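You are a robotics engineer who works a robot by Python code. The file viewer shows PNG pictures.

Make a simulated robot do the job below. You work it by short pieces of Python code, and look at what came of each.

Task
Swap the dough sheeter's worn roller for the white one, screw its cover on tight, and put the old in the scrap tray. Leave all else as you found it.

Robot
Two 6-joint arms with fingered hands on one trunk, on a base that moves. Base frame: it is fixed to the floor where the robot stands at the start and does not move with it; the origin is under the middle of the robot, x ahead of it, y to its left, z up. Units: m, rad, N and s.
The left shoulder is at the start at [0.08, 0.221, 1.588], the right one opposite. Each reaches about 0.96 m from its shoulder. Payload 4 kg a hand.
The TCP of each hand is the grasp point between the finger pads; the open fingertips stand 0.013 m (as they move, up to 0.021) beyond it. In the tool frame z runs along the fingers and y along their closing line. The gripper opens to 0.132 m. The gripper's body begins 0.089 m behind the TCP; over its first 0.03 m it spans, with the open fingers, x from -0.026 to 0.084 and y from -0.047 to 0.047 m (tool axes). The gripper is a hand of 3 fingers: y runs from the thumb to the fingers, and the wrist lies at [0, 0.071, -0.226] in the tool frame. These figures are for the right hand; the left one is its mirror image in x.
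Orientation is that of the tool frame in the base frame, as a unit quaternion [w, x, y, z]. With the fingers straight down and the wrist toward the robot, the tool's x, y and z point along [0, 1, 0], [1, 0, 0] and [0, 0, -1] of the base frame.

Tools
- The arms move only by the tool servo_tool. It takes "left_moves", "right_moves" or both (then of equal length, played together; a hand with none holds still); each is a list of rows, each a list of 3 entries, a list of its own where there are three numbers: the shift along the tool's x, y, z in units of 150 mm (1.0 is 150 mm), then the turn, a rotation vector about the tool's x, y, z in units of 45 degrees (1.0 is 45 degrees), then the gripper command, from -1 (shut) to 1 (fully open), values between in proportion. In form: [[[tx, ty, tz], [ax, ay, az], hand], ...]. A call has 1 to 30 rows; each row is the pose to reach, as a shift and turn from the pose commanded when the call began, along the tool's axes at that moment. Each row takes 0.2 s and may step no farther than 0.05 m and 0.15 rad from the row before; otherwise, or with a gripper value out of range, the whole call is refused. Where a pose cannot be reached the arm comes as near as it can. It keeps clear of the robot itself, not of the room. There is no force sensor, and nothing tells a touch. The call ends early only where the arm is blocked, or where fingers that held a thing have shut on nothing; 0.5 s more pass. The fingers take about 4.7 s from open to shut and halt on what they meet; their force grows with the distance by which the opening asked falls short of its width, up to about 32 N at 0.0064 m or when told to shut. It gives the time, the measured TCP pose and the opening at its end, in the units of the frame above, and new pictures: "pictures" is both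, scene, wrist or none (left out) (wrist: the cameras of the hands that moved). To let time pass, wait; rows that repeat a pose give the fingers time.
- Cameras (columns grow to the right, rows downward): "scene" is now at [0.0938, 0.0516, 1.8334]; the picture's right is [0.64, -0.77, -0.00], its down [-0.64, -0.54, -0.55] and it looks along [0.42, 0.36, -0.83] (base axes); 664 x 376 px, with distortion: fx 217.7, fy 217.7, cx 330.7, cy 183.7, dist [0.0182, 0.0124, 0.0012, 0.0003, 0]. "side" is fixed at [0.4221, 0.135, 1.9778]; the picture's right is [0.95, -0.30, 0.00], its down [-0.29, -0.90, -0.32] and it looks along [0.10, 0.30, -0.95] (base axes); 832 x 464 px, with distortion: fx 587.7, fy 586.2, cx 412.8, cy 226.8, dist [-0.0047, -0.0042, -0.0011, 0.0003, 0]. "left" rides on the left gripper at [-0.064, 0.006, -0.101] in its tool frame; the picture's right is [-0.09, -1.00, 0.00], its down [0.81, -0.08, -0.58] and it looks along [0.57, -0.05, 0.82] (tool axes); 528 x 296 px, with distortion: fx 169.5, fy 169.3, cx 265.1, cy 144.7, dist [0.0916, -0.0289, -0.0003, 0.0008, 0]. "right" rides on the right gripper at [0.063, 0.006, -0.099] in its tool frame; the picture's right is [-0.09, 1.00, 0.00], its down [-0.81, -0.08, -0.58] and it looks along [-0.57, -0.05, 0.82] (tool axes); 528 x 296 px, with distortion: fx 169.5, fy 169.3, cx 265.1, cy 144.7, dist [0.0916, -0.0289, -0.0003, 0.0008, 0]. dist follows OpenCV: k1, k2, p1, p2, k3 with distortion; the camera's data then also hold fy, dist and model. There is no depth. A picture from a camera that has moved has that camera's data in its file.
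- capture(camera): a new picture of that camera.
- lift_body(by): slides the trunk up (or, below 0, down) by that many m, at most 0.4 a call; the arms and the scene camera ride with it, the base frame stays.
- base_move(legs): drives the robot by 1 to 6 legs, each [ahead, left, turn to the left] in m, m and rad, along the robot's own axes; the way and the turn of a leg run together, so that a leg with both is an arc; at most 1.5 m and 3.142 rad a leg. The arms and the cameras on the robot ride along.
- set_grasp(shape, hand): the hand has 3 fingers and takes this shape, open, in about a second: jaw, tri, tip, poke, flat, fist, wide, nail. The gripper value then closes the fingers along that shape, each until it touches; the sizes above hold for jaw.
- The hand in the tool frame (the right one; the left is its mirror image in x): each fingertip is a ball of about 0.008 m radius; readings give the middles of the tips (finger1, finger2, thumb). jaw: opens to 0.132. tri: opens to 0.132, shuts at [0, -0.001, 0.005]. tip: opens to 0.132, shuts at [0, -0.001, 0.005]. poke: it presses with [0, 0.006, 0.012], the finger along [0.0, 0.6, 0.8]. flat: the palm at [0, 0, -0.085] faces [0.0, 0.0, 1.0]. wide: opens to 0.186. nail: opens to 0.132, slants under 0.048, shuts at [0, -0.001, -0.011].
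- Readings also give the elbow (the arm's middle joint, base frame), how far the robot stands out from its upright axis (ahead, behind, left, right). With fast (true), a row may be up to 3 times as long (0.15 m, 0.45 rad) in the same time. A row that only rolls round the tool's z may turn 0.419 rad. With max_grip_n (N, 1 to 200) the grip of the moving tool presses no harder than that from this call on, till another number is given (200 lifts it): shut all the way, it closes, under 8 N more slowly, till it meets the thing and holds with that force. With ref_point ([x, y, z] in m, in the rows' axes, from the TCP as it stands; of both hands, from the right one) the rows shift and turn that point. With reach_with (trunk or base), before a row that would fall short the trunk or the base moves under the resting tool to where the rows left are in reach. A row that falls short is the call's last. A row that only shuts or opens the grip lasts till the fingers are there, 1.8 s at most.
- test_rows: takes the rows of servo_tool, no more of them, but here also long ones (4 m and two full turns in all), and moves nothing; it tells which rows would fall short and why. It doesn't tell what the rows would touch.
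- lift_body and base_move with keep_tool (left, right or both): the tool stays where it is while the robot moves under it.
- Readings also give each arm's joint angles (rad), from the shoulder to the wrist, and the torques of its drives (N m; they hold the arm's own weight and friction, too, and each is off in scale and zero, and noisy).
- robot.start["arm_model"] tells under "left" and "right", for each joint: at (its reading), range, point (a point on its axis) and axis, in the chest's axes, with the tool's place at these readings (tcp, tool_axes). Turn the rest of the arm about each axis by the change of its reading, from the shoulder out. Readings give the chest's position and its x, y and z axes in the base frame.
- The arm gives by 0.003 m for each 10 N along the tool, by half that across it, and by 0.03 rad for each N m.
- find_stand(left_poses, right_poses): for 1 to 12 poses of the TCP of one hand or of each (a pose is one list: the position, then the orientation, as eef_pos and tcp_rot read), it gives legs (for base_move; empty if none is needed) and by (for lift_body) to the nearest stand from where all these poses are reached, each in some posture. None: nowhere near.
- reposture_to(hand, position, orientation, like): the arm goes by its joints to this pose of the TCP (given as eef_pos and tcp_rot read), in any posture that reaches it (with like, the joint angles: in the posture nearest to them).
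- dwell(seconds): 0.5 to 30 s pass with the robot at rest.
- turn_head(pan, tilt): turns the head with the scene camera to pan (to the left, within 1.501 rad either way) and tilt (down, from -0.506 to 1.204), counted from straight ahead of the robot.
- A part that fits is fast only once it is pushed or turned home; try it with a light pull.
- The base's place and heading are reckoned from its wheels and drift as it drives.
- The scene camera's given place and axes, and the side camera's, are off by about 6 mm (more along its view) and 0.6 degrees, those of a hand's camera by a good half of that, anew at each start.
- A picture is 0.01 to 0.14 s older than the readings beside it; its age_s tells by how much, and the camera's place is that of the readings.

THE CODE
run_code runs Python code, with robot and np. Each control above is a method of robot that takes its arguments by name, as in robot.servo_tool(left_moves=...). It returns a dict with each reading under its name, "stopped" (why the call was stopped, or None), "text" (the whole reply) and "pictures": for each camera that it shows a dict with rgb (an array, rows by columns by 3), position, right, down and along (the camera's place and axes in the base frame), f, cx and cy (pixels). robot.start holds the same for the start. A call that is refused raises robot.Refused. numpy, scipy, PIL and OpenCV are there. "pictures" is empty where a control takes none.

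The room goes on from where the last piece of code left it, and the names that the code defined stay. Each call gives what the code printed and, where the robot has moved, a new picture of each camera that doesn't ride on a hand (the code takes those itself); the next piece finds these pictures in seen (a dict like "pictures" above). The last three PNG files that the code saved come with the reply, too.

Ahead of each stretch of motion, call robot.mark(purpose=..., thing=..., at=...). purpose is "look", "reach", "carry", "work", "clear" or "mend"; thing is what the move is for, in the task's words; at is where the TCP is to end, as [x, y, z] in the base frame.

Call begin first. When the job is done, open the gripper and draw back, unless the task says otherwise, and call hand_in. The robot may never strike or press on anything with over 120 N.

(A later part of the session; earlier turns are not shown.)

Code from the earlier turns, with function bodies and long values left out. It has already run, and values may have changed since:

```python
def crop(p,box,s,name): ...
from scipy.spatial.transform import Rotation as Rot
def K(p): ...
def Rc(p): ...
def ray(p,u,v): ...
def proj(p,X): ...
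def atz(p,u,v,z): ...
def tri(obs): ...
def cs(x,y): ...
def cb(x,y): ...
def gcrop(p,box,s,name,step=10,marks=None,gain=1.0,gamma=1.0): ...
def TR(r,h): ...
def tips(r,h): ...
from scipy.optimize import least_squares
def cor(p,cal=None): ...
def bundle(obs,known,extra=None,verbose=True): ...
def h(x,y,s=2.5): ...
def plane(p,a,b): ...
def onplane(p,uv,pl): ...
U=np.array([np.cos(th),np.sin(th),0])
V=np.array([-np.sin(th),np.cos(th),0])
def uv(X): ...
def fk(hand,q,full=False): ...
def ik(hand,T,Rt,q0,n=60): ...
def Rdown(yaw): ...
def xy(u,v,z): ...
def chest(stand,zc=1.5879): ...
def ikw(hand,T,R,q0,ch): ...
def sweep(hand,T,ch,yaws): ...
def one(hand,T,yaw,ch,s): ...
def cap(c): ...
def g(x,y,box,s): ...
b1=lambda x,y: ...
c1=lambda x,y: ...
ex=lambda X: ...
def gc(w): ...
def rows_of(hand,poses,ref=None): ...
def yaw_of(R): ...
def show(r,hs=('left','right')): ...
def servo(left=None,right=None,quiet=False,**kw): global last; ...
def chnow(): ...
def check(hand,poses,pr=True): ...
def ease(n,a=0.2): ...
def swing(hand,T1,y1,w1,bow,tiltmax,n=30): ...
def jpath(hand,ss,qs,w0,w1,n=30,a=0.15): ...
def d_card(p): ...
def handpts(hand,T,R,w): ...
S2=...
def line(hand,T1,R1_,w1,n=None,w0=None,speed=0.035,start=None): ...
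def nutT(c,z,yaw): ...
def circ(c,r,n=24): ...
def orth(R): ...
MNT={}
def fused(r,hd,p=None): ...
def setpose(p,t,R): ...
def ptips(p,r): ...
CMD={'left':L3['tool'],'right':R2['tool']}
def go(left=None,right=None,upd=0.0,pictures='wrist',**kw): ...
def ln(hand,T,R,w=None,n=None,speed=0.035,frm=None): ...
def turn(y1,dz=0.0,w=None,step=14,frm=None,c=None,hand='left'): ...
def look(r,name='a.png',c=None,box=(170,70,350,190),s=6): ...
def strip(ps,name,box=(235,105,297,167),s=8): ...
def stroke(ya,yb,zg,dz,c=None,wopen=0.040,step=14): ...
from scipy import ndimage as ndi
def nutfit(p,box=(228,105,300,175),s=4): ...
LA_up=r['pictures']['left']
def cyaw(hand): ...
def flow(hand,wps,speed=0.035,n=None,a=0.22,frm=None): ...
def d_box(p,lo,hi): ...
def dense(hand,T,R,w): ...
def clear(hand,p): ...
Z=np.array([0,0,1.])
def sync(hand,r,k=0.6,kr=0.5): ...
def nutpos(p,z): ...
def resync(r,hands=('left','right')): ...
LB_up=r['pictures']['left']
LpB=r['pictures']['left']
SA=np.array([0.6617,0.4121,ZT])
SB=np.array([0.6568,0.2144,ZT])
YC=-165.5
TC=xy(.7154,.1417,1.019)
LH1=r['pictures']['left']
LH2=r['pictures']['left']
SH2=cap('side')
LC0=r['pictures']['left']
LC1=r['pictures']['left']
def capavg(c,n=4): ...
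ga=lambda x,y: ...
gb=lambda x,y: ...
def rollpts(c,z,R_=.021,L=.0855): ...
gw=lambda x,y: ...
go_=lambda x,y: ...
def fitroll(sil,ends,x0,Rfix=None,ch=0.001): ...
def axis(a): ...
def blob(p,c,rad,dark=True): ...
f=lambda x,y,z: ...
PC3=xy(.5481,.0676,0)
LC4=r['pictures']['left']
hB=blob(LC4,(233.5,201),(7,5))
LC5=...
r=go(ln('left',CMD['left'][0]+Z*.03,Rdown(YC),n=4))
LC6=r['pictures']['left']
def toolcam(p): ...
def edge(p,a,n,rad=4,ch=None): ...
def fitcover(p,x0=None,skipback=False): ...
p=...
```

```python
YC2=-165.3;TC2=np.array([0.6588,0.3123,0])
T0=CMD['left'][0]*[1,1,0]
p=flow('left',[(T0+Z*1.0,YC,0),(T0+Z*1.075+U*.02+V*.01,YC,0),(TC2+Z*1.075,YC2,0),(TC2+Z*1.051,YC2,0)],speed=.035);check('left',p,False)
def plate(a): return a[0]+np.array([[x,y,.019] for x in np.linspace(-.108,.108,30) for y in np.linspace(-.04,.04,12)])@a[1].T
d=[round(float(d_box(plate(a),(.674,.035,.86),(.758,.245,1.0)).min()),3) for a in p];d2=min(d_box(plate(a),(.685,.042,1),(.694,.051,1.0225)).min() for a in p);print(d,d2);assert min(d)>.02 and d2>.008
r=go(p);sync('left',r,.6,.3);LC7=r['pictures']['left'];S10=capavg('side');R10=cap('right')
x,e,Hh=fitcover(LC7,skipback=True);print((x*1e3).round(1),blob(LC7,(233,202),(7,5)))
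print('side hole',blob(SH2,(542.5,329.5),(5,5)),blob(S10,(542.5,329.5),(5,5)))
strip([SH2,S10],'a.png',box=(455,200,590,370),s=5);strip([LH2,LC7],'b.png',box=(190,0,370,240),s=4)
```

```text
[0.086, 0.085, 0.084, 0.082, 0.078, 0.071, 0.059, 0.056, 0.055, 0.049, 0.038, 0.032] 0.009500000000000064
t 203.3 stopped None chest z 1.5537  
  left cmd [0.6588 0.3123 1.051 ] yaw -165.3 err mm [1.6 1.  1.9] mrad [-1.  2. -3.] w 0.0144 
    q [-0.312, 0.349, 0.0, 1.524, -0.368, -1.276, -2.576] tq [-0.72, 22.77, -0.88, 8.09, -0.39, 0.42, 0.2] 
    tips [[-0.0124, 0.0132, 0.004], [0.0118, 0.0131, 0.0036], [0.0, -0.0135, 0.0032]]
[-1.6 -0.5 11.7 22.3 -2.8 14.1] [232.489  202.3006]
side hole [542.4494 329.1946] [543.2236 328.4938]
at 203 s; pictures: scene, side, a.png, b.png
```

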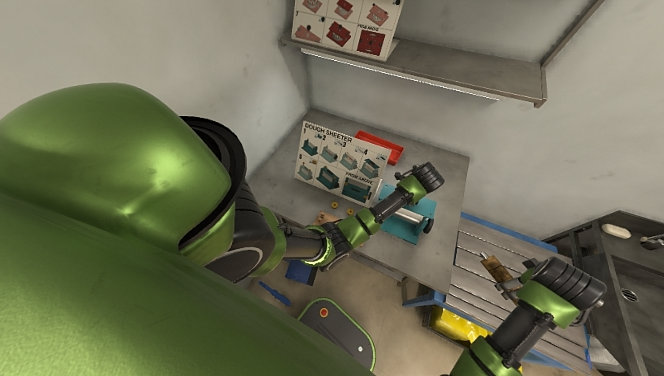

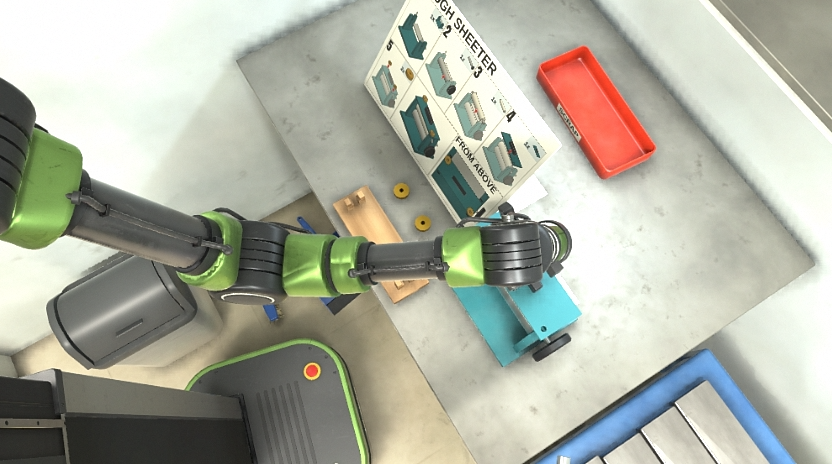

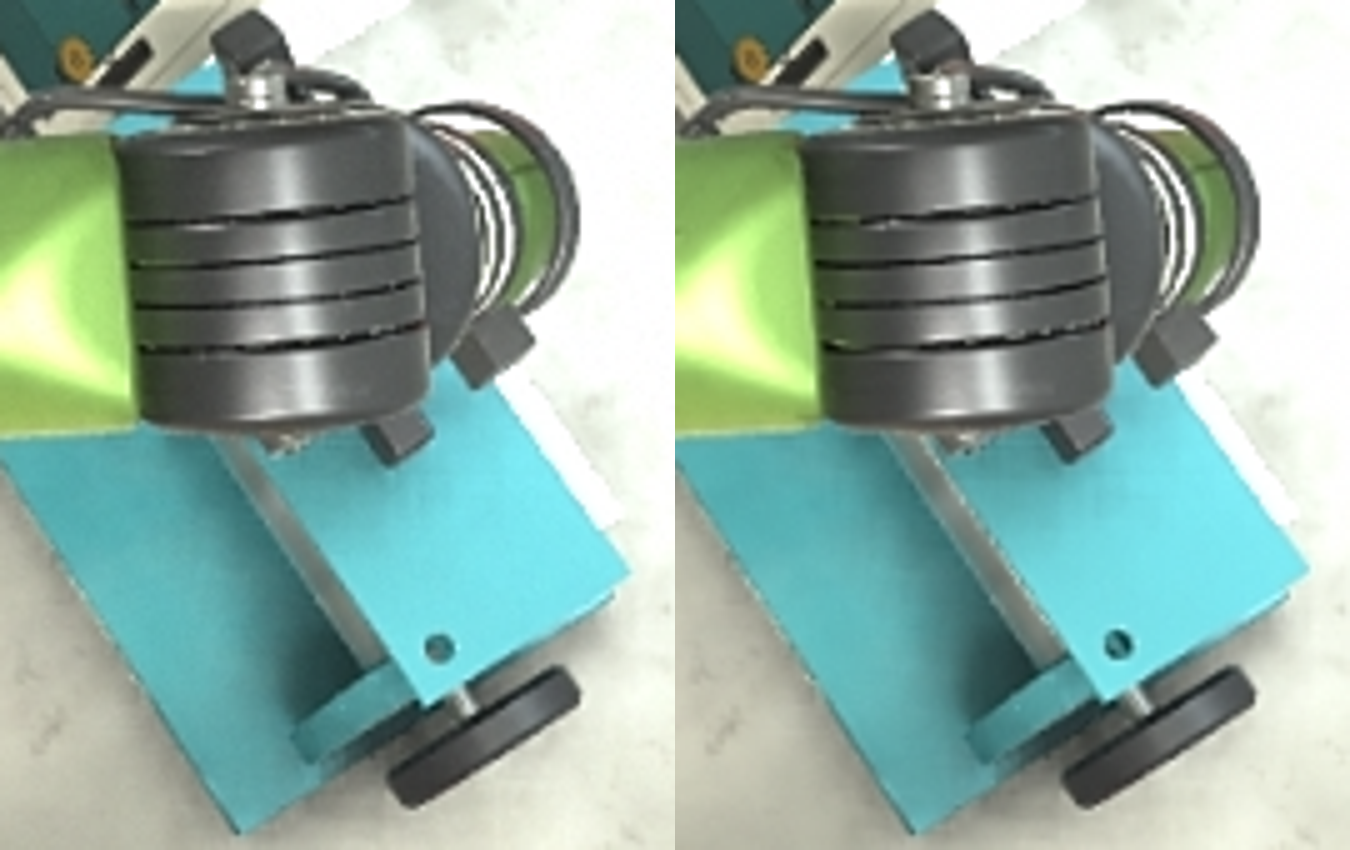

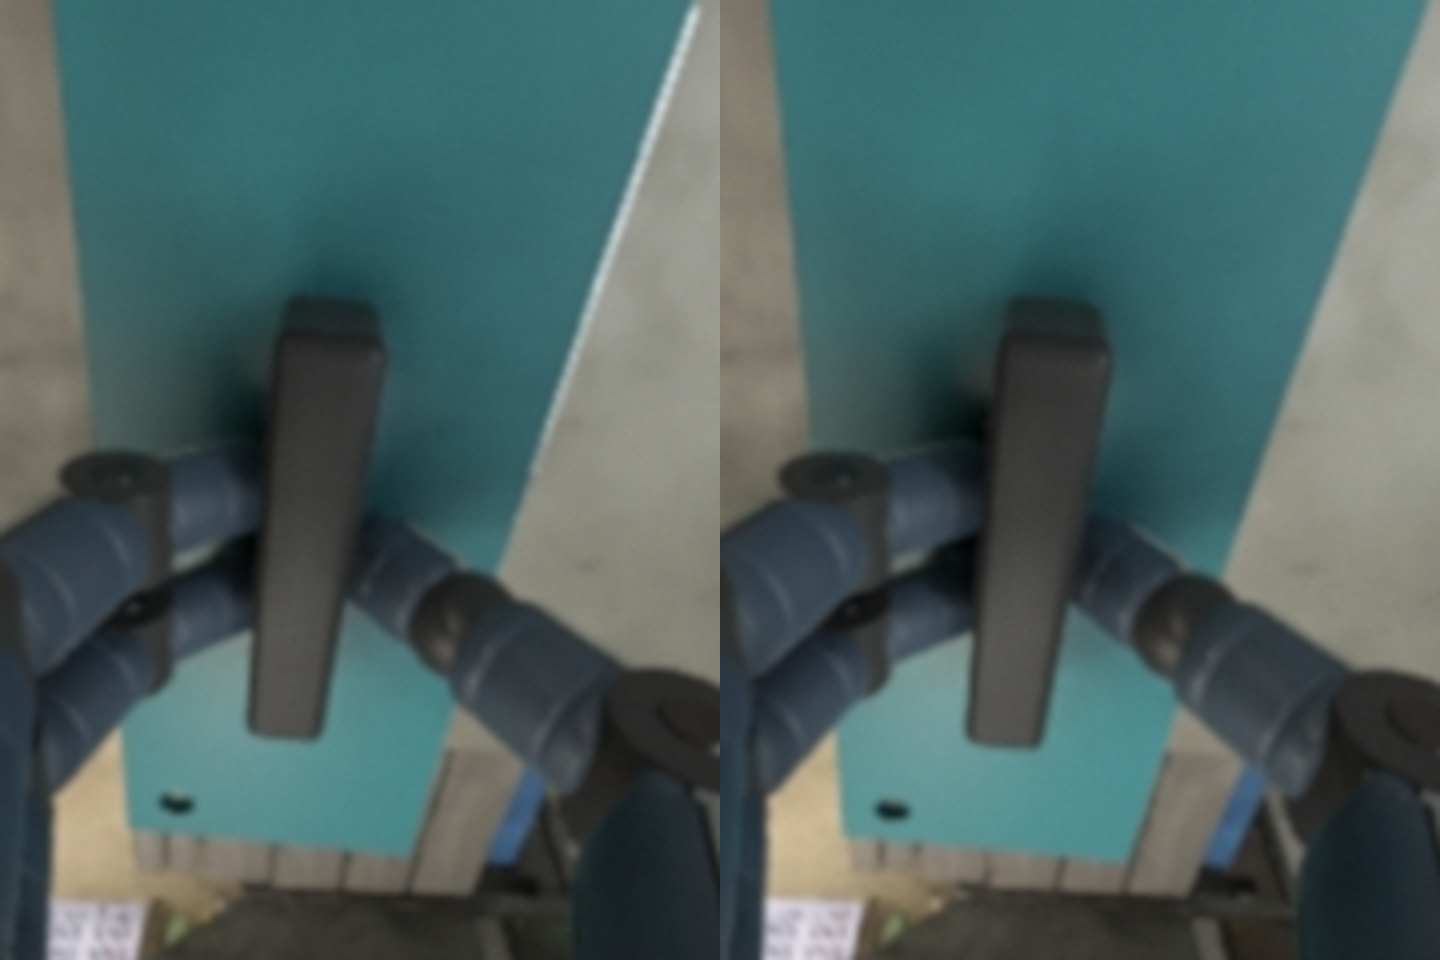

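```python
TC2=np.array([0.6586,0.3120,0])
r=go([(TC2+Z*z,Rdown(YC2),0.) for z in(1.049,1.045,1.042,1.0395,1.037,1.035)]);LC8=r['pictures']['left'];S11=capavg('side');R11=cap('right')
strip([S10,S11],'a.png',box=(455,200,590,370),s=5);strip([LC7,LC8],'b.png',box=(190,0,370,240),s=4)
```

```text
t 205.1 stopped None chest z 1.5537  
  left cmd [0.6586 0.312  1.035 ] yaw -165.3 err mm [ 0.1  0.5 -1.2] mrad [-0.  0. -3.] w 0.0143 
    q [-0.316, 0.335, 0.0, 1.492, -0.375, -1.232, -2.555] tq [-0.54, 21.86, -1.28, 8.4, -0.36, 0.21, 0.12] 
    tips [[-0.0124, 0.0132, 0.004], [0.0118, 0.0131, 0.0036], [0.0, -0.0135, 0.0032]]
at 205 s; pictures: scene, side, a.png, b.png
```

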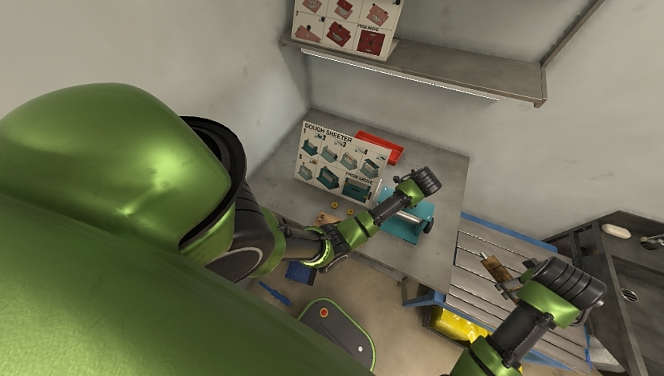

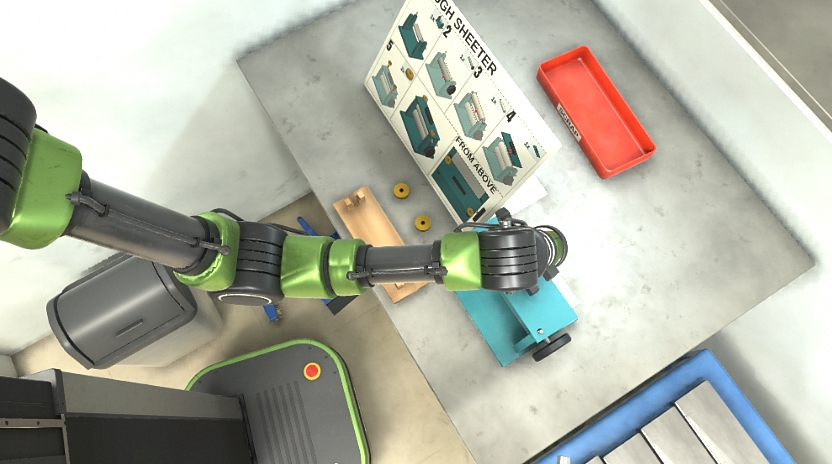

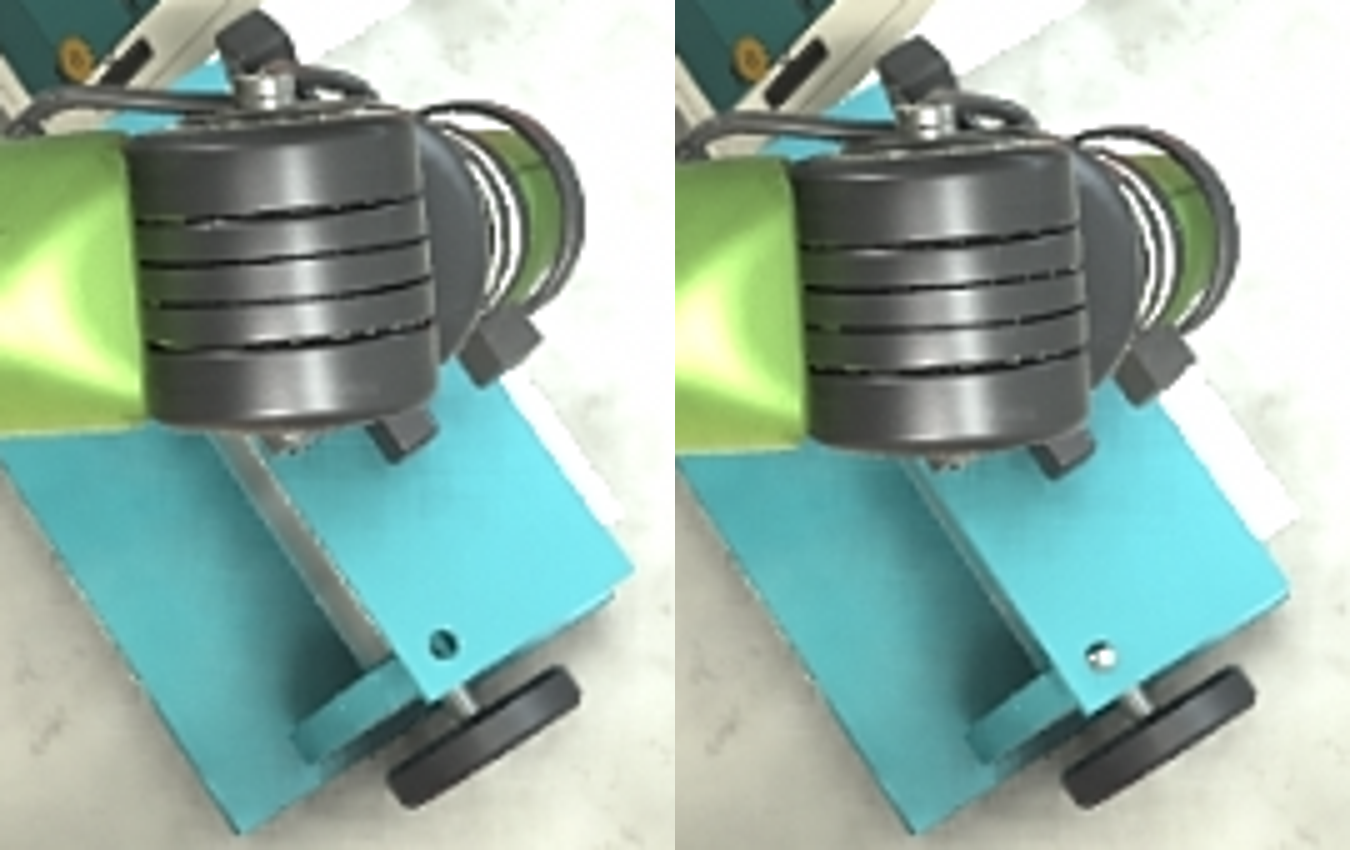

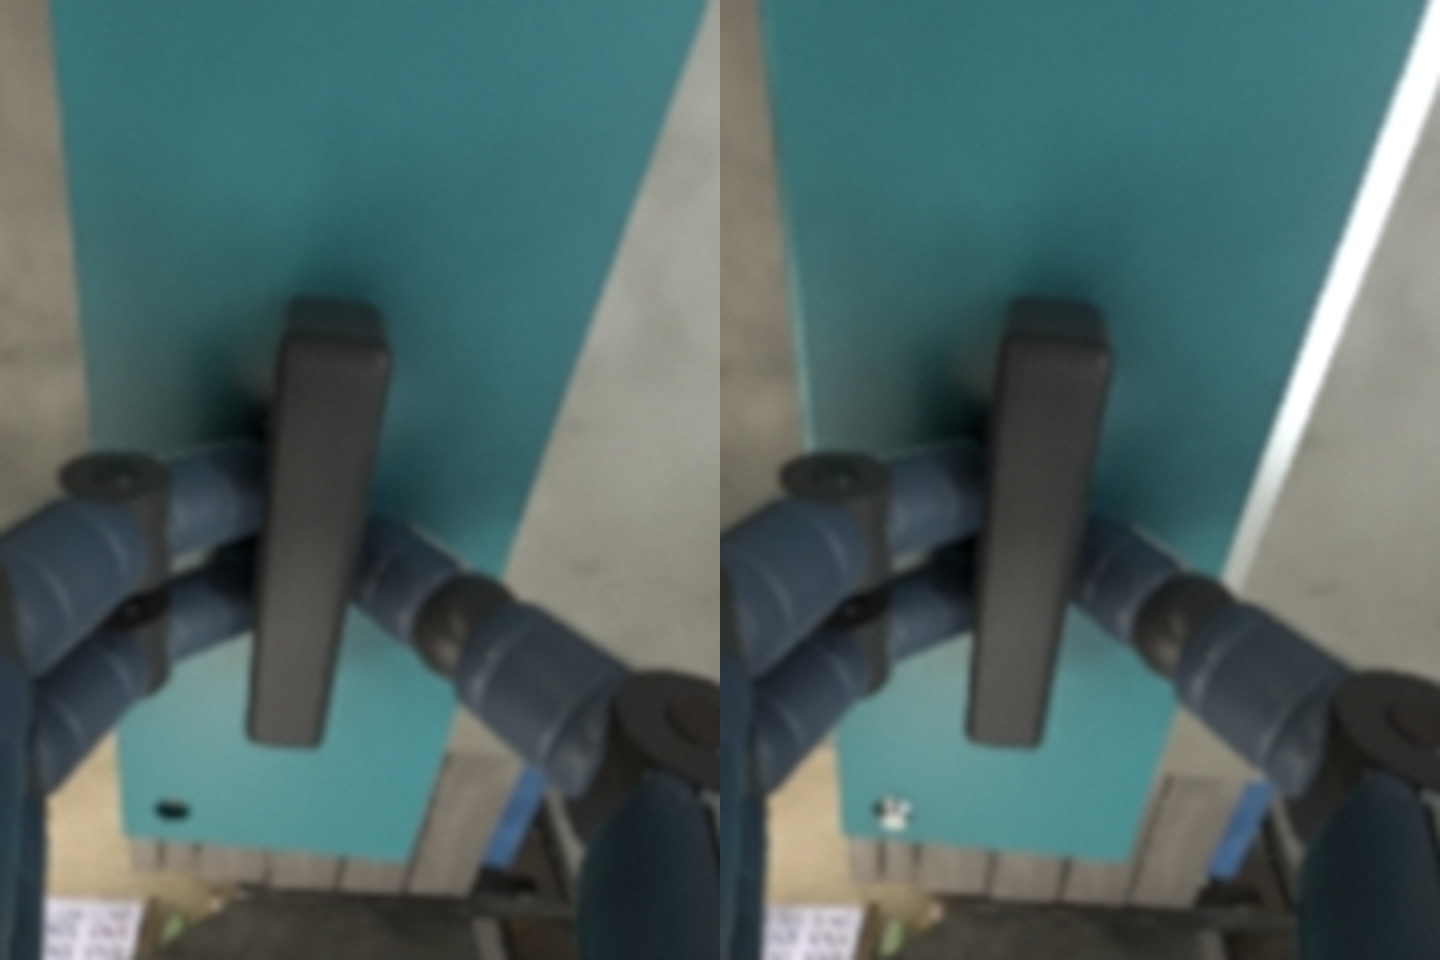

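```python
r=go(ln('left',TC2+Z*1.0162,Rdown(YC2),n=5));LC9=r['pictures']['left']
strip([LH1,LC9],'b.png',box=(190,0,370,240),s=4)
```

```text
t 206.4 stopped None chest z 1.5537  
  left cmd [0.6586 0.312  1.0162] yaw -165.3 err mm [-0.5  0.1 -0. ] mrad [ 1.  1. -3.] w 0.0142 
    q [-0.316, 0.33, 0.0, 1.449, -0.384, -1.187, -2.534] tq [-0.71, 20.25, -1.35, 6.95, -0.07, 0.03, 0.18] 
    tips [[-0.0124, 0.0132, 0.004], [0.0118, 0.0131, 0.0036], [-0.0006, -0.0144, 0.0026]]
at 206 s; pictures: scene, side, b.png
```

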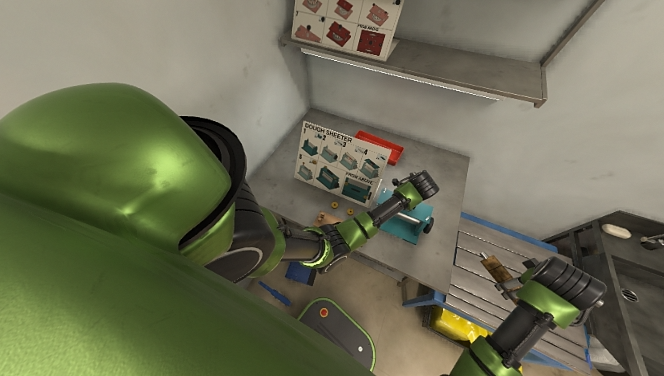

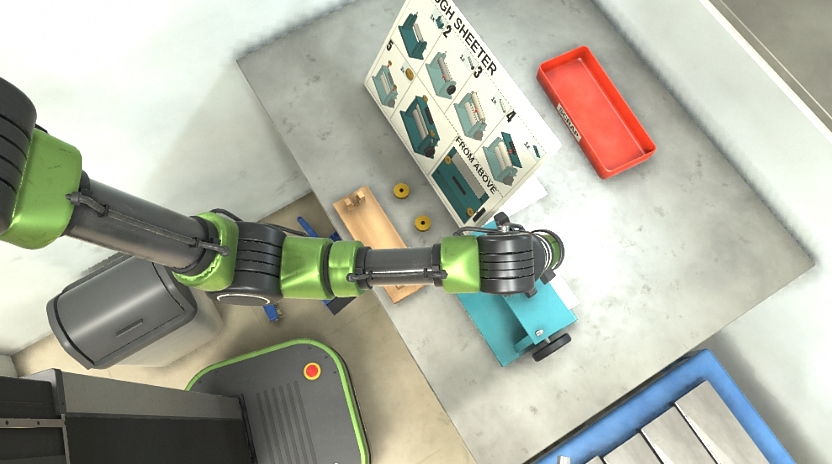

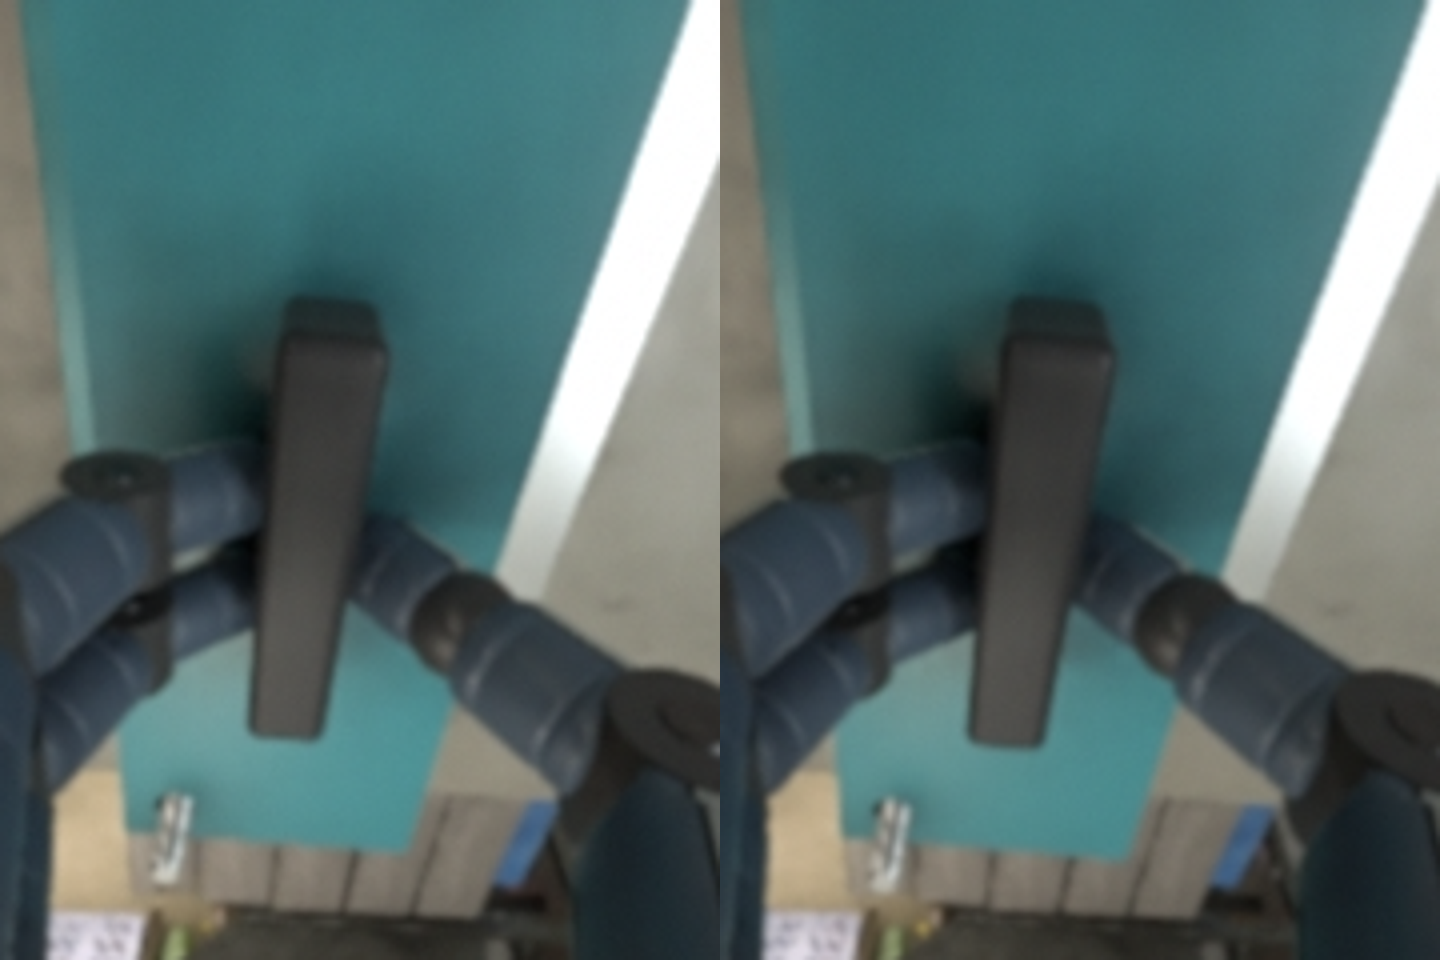

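```python
sync('left',r,.5,.5)
robot.mark(purpose='clear',thing='cover',at=(TC2+Z*1.06).tolist())
r=go([(CMD['left'][0],CMD['left'][1],0.034)]);assert r['left_grip_width']>.027
PB2=xy(.654,.3463,0)
robot.mark(purpose='reach',thing='near nut of the cover',at=(PB2+Z*.8755).tolist())
p=flow('left',[(TC2+Z*1.08,YC2,.038),(xy(.635,.32,1.075),-132,.046),(nutT(PB2,.96,-120),-120,.046),(nutT(PB2,.895,-120),-120,.046)],speed=.045);clear('left',p[2:])
H=np.vstack([dense('left',*a) for a in p[2:]]);d=d_box(H,(.738,.232,1),(.746,.24,1.023)).min();print('studA',d,[uv(a[0]).round(3) for a in p[:4]]);assert d>.02
r=go(p);sync('left',r,.7,.4);LN0=r['pictures']['left'];S12=capavg('side')
gcrop(LN0,(170,50,350,190),6,'a.png',marks=proj(cor(LN0),np.vstack([PB2+Z*.875,circ(PB2+Z*.875,.016)])),gain=1.2)
strip([S2,S12],'b.png',box=(455,200,590,370),s=5)
```

```text
t 208.1 stopped None chest z 1.5536  
  left cmd [0.6584 0.3121 1.0162] yaw -165.4 err mm [-1.5 -0.  -0.7] mrad [-0.  1. -1.] w 0.0274 
    q [-0.316, 0.33, 0.0, 1.443, -0.384, -1.183, -2.534] tq [-0.76, 20.42, -0.87, 6.85, -0.18, -0.03, 0.23] 
    tips [[-0.011, 0.0144, 0.0023], [0.0121, 0.0134, 0.0018], [0.0, -0.0164, 0.0004]]
rows 10 card 0.013 sheeter 0.056 cradle 0.023
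studA 0.04439300176833442 [array([0.715, 0.141, 1.024]), array([0.712, 0.148, 1.047]), array([0.7  , 0.175, 1.07 ]), array([0.683, 0.212, 1.077])]
t 211.3 stopped None chest z 1.553  
  left cmd [0.5495 0.4968 0.895 ] yaw -120.0 err mm [-0.1 -1.4 -0.9] mrad [0. 1. 3.] w 0.0426 
    q [-0.04, 0.065, 0.0, 1.44, -0.653, -1.215, -1.908] tq [-0.28, 12.63, -0.94, 6.33, -0.42, 0.07, 0.19] 
    tips [[-0.0121, 0.0307, 0.0063], [0.0121, 0.0296, 0.0057], [0.0, -0.0306, 0.0041]]
at 211 s; pictures: scene, side, a.png, b.png
```

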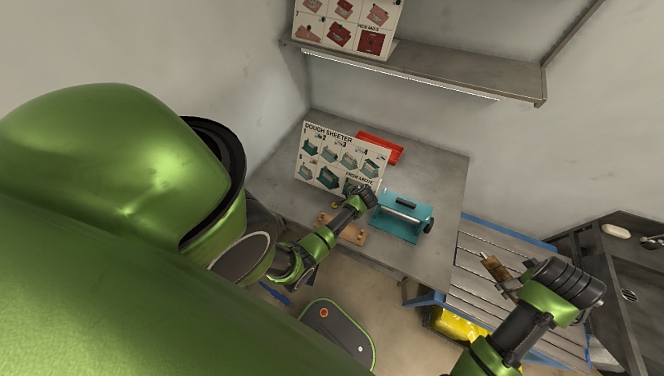

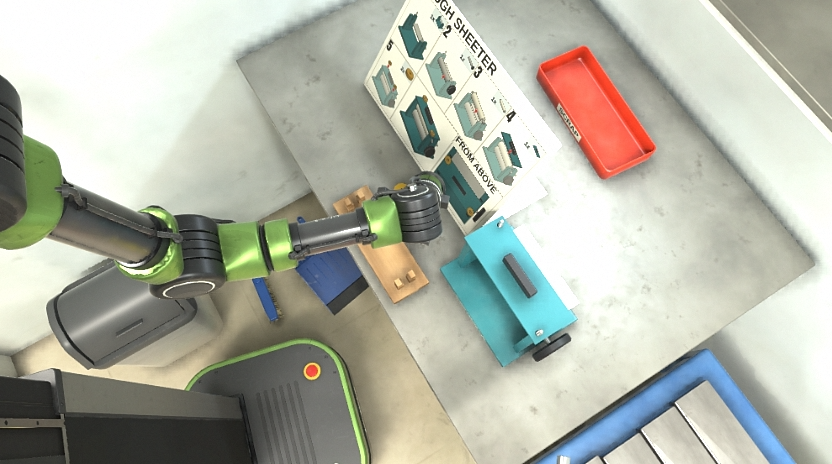

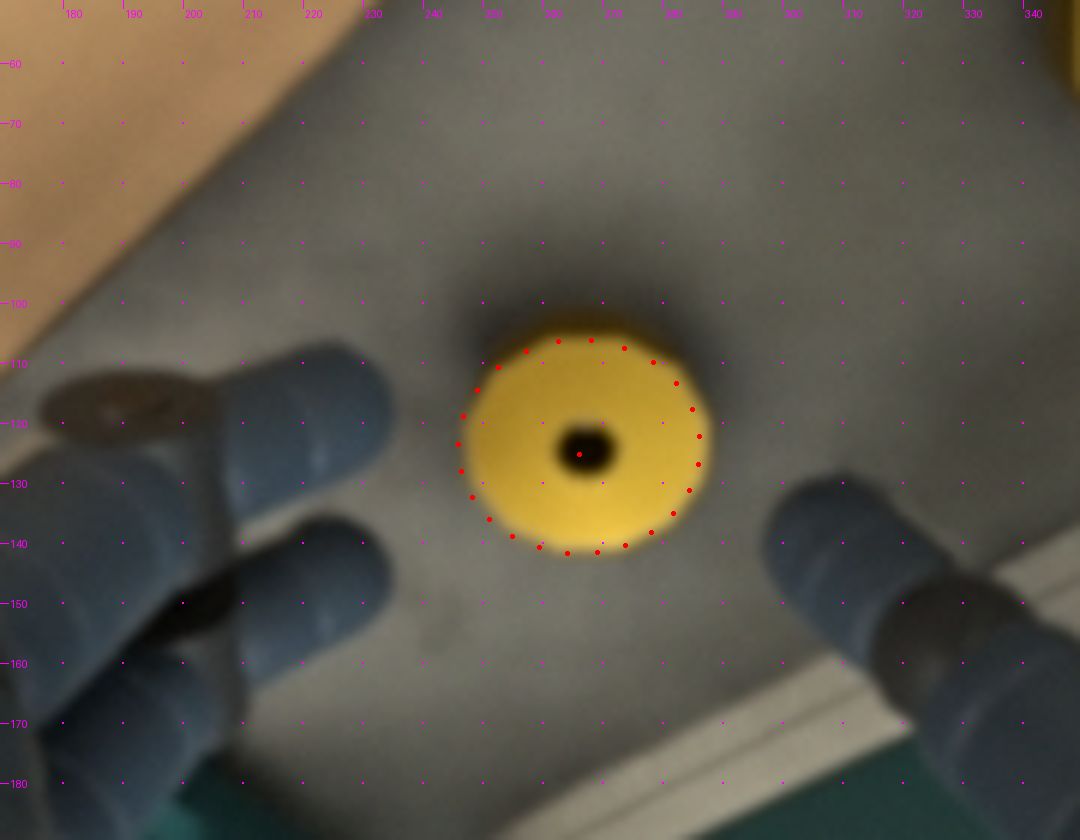

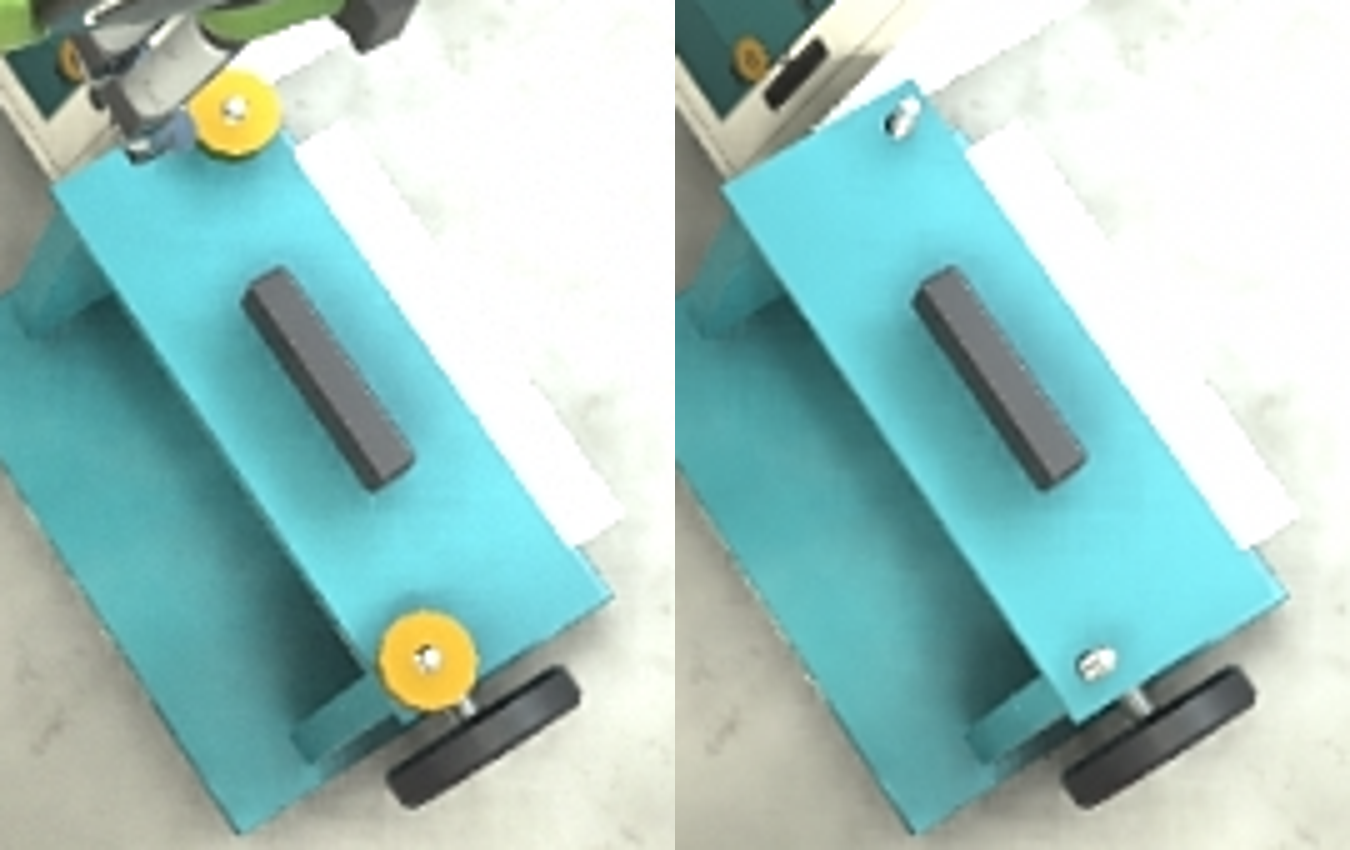

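```python
def hole(p,c): return blob(p,c,(9,8))
NP=atz(cor(LN0),*hole(LN0,(267,124.6)),.875);print(uv(NP))
p=ln('left',nutT(NP,.8762,-120),Rdown(-120),w=.042,n=3);r=go(p);LN1=r['pictures']['left'];hh=hole(LN1,(266,139));print(hh,hole(LpB,(266,139)),hole(LB_up,(266,139)))
if np.linalg.norm(hh-[265.5,139.3])<2.2:
    r=go([(p[-1][0],p[-1][1],0.0)]);LN2=r['pictures']['left'];print(hole(LN2,(266,139)));strip([LB_up,LN1,LN2],'b.png')
else: strip([LpB,LN1],'b.png')
```

```text
[0.6541 0.3475 0.875 ]
t 212.4 stopped None chest z 1.553  
  left cmd [0.5492 0.498  0.8762] yaw -120.0 err mm [-0.4  0.   0.1] mrad [-2.  1.  4.] w 0.041 
    q [-0.035, 0.075, 0.0, 1.374, -0.665, -1.168, -1.876] tq [-0.8, 13.17, -1.38, 6.49, -0.5, 0.1, 0.21] 
    tips [[-0.0126, 0.0284, 0.0067], [0.0121, 0.0296, 0.0057], [0.0, -0.0306, 0.0041]]
[264.5111 138.9174] [266.9201 139.5304] [265.222  139.5821]
t 214.0 stopped None chest z 1.553  
  left cmd [0.5492 0.498  0.8762] yaw -120.0 err mm [-0.5  0.  -0.2] mrad [-1.  1.  3.] w 0.0219 
    q [-0.035, 0.075, 0.0, 1.374, -0.665, -1.168, -1.874] tq [-0.81, 13.83, -0.86, 6.73, -0.43, 0.0, 0.19] 
    tips [[-0.0112, 0.0199, 0.0052], [0.0118, 0.0177, 0.0048], [0.0, -0.0182, 0.0034]]
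[262.5355 138.7669]
at 214 s; pictures: scene, side, b.png
```

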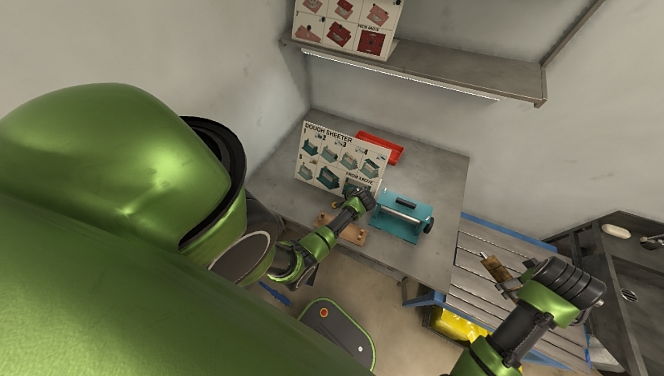

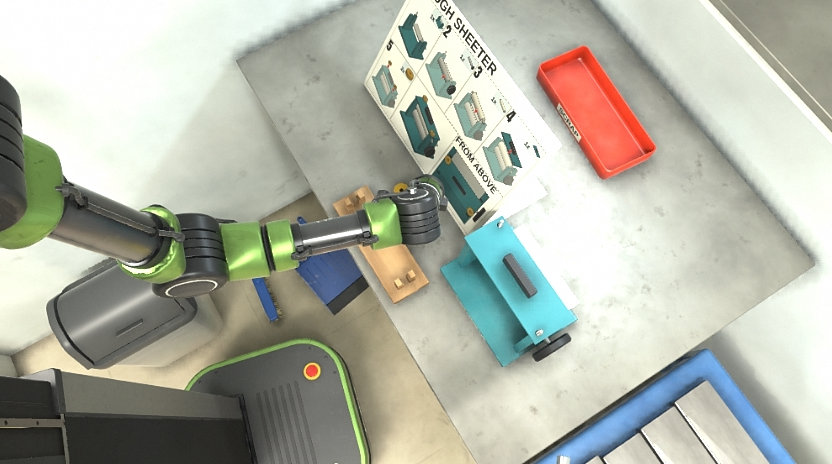

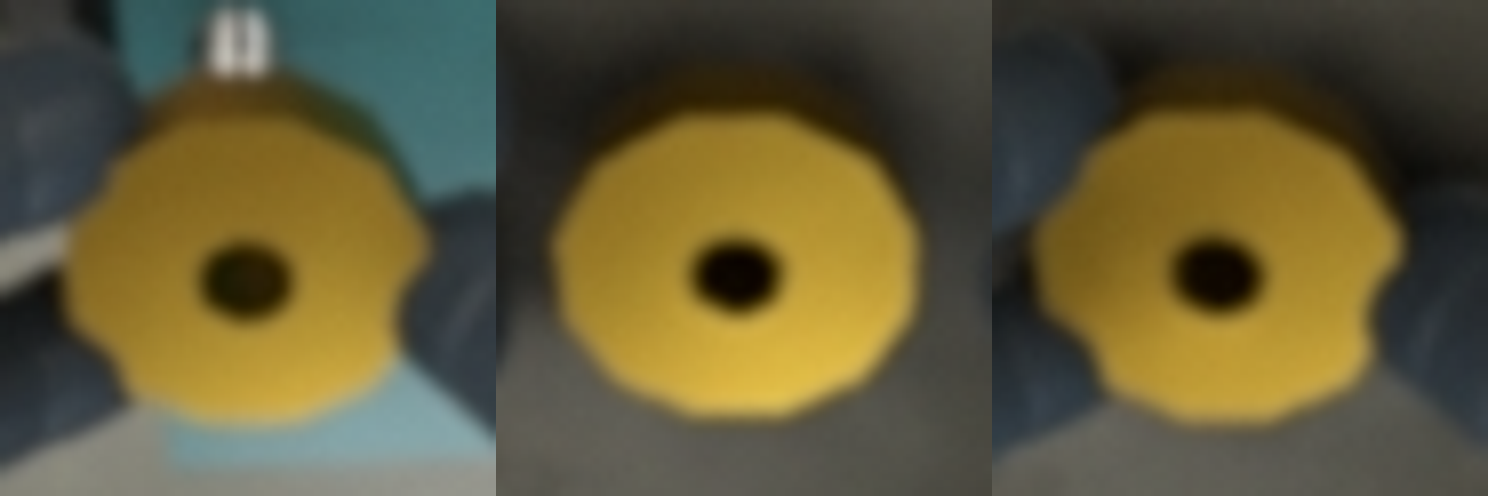

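```python
sync('left',r,.5,.4)
def inhand(p,c=(264,139),z=.001): return atz(toolcam(p),*hole(p,c),z)*[1,1,0]
print(inhand(LB_up),inhand(LA_up),inhand(LN2));oh=inhand(LN2)
def overT(S_,z,yaw,oh): return np.array([S_[0],S_[1],z])-Rdown(yaw)@oh
robot.mark(purpose='carry',thing='near nut of the cover',at=[float(SB[0]),float(SB[1]),1.021])
p=flow('left',[(CMD['left'][0]+Z*.07,-120,0),(xy(.62,.33,1.05),-118,0),(xy(.66,.08,1.075),-98,0),(overT(SB,1.052,-84,oh),-84,0)],speed=.04);clear('left',p)
H=np.vstack([dense('left',*a) for a in p]);d=d_box(H,(.708,.10,1),(.724,.18,1.024)).min();print('handle',d);assert d>.012
r=go(p);sync('left',r,.7,.4);LN3=r['pictures']['left'];print(inhand(LN3),hole(LN3,(264,139)))
strip([LB_up,LN3],'b.png',box=(225,80,345,180),s=6)
```

```text
[0.001  0.0004 0.    ] [ 0.0012 -0.0001  0.    ] [0.0005 0.0024 0.    ]
rows 15 card 0.013 sheeter 0.038 cradle 0.021
handle 0.025396926927536354
t 217.8 stopped None chest z 1.5528  
  left cmd [0.656  0.2167 1.052 ] yaw -84.0 err mm [-0.7 -0.8 -1.5] mrad [ 2. -1.  0.] w 0.0221 
    q [-0.506, 0.752, 0.0, 0.855, -0.613, -1.976, -1.096] tq [-0.56, 29.0, -0.94, 6.46, -0.37, -0.3, 0.18] 
    tips [[-0.0112, 0.0199, 0.0052], [0.0117, 0.0169, 0.0051], [0.0, -0.0182, 0.0034]]
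[0.0006 0.0022 0.    ] [262.7527 138.8419]
at 218 s; pictures: scene, side, b.png
```

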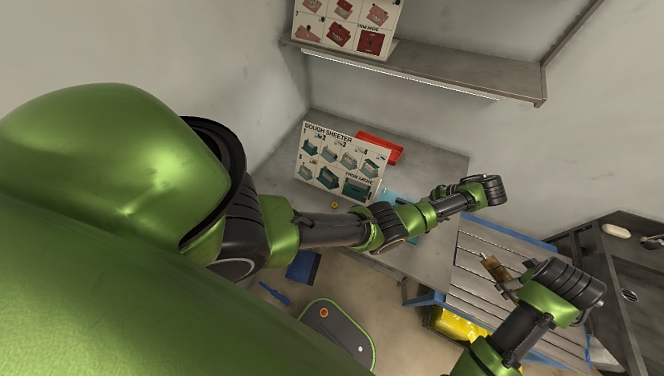

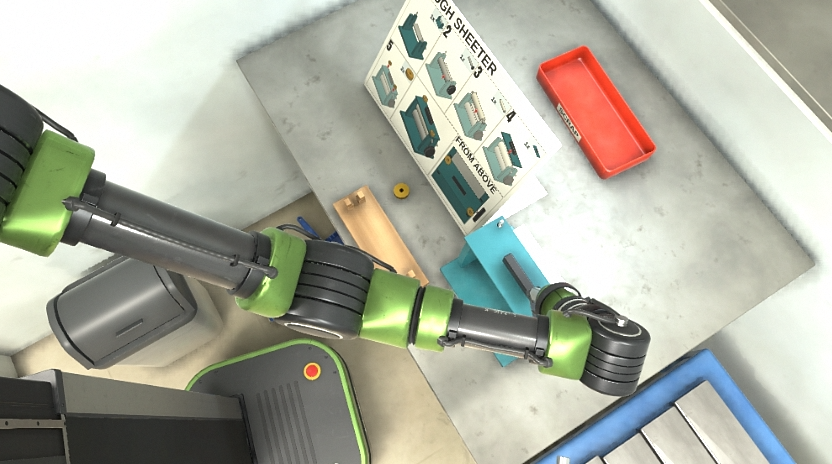

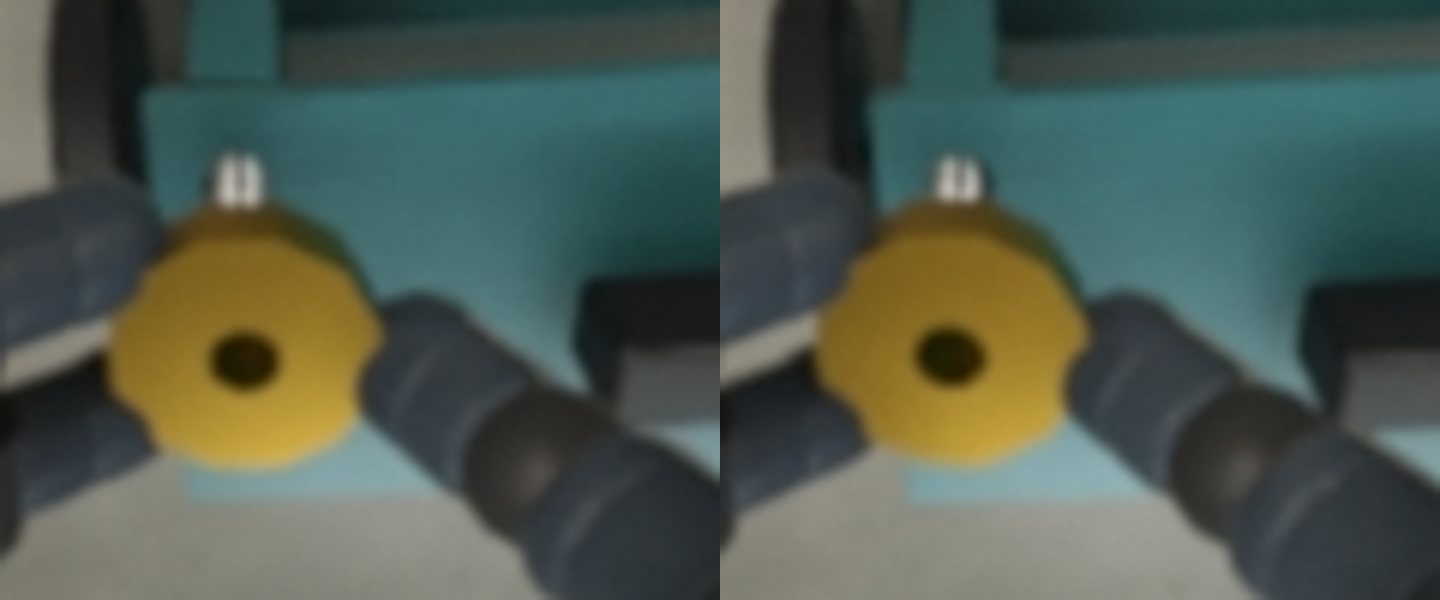

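```python
def studpos(p,zt,guess=(264.3,109)):
    a=p['rgb'][...,0].astype(float);x0=int(guess[0])-8;y0=int(guess[1])
    pr=a[y0-1:y0+3,x0:x0+18].mean(0);w=np.clip((pr-pr.min())/(pr.max()-pr.min())-.25,0,.3);cx=x0+(w*np.arange(18)).sum()/w.sum()
    col=a[y0-12:y0+3,int(cx)-2:int(cx)+4].mean(1);ys=np.linspace(0,14,141);ci=np.interp(ys,np.arange(15),col);ye=y0-12+ys[np.argmax(ci>(col[:4].mean()+col.max())/2)]
    q=toolcam(p);b=atz(q,cx,ye,zt-1.0023);m=onplane(q,(cx,y0+.5),(np.zeros(3),np.array([1.,0,0])));return np.array([b[0]+.004,m[1],0]),(cx,ye)
for n,p,zt in(('Bref',LB_up,1.052),('Aref',LA_up,1.0523),('now',LN3,CMD['left'][0][2])):
    s,px=studpos(p,zt);print(n,px,s,inhand(p),'stud-hole',s-inhand(p),'world',p['tool'][0]+p['tool'][1]@s)
print(SB,SA,CMD['left'][0])
```

```text
Bref (np.float64(264.47292418772565), np.float64(106.2)) [0.0004 0.0012 0.    ] [0.001  0.0004 0.    ] stud-hole [-0.0006  0.0008  0.    ] world [0.6573 0.2148 1.0522]
Aref (np.float64(264.636186770428), np.float64(105.7)) [0.     0.0011 0.    ] [ 0.0012 -0.0001  0.    ] stud-hole [-0.0012  0.0012  0.    ] world [0.6613 0.4114 1.0523]
now (np.float64(264.13893967093236), np.float64(106.7)) [0.0005 0.0015 0.    ] [0.0006 0.0022 0.    ] stud-hole [-0.0001 -0.0007  0.    ] world [0.6562 0.2147 1.0509]
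[0.6568 0.2144 1.0163] [0.6617 0.4121 1.0163] [0.6555 0.2162 1.0509]
at 218 s; pictures: none, as the robot has not moved
```

```python
TB=(CMD['left'][0]+CMD['left'][1]@np.array([0.0002,-0.001,0]))*[1,1,0]
r=go([(TB+Z*z,Rdown(-84),0.) for z in(1.048,1.043,1.039,1.0365,1.0345,1.033)]);LN4=r['pictures']['left'];print(hole(LN4,(264,139)))
R12=cap('right');strip([LN3,LN4],'b.png',box=(225,80,345,180),s=6);gcrop(R12,(265,200,335,270),10,'a.png',gain=1.2)
```

```text
t 219.4 stopped None chest z 1.5533  
  left cmd [0.6556 0.2172 1.033 ] yaw -84.0 err mm [-0.3  0.2  3.2] mrad [ 2. -4.  1.] w 0.022 
    q [-0.504, 0.757, 0.0, 0.796, -0.602, -1.932, -1.065] tq [-1.18, 25.01, -0.81, 4.39, 0.05, -0.01, 0.22] 
    tips [[-0.0123, 0.0191, 0.0062], [0.0117, 0.0178, 0.0036], [-0.0009, -0.0187, 0.0032]]
[263.6442 139.1201]
at 219 s; pictures: scene, side, b.png, a.png
```

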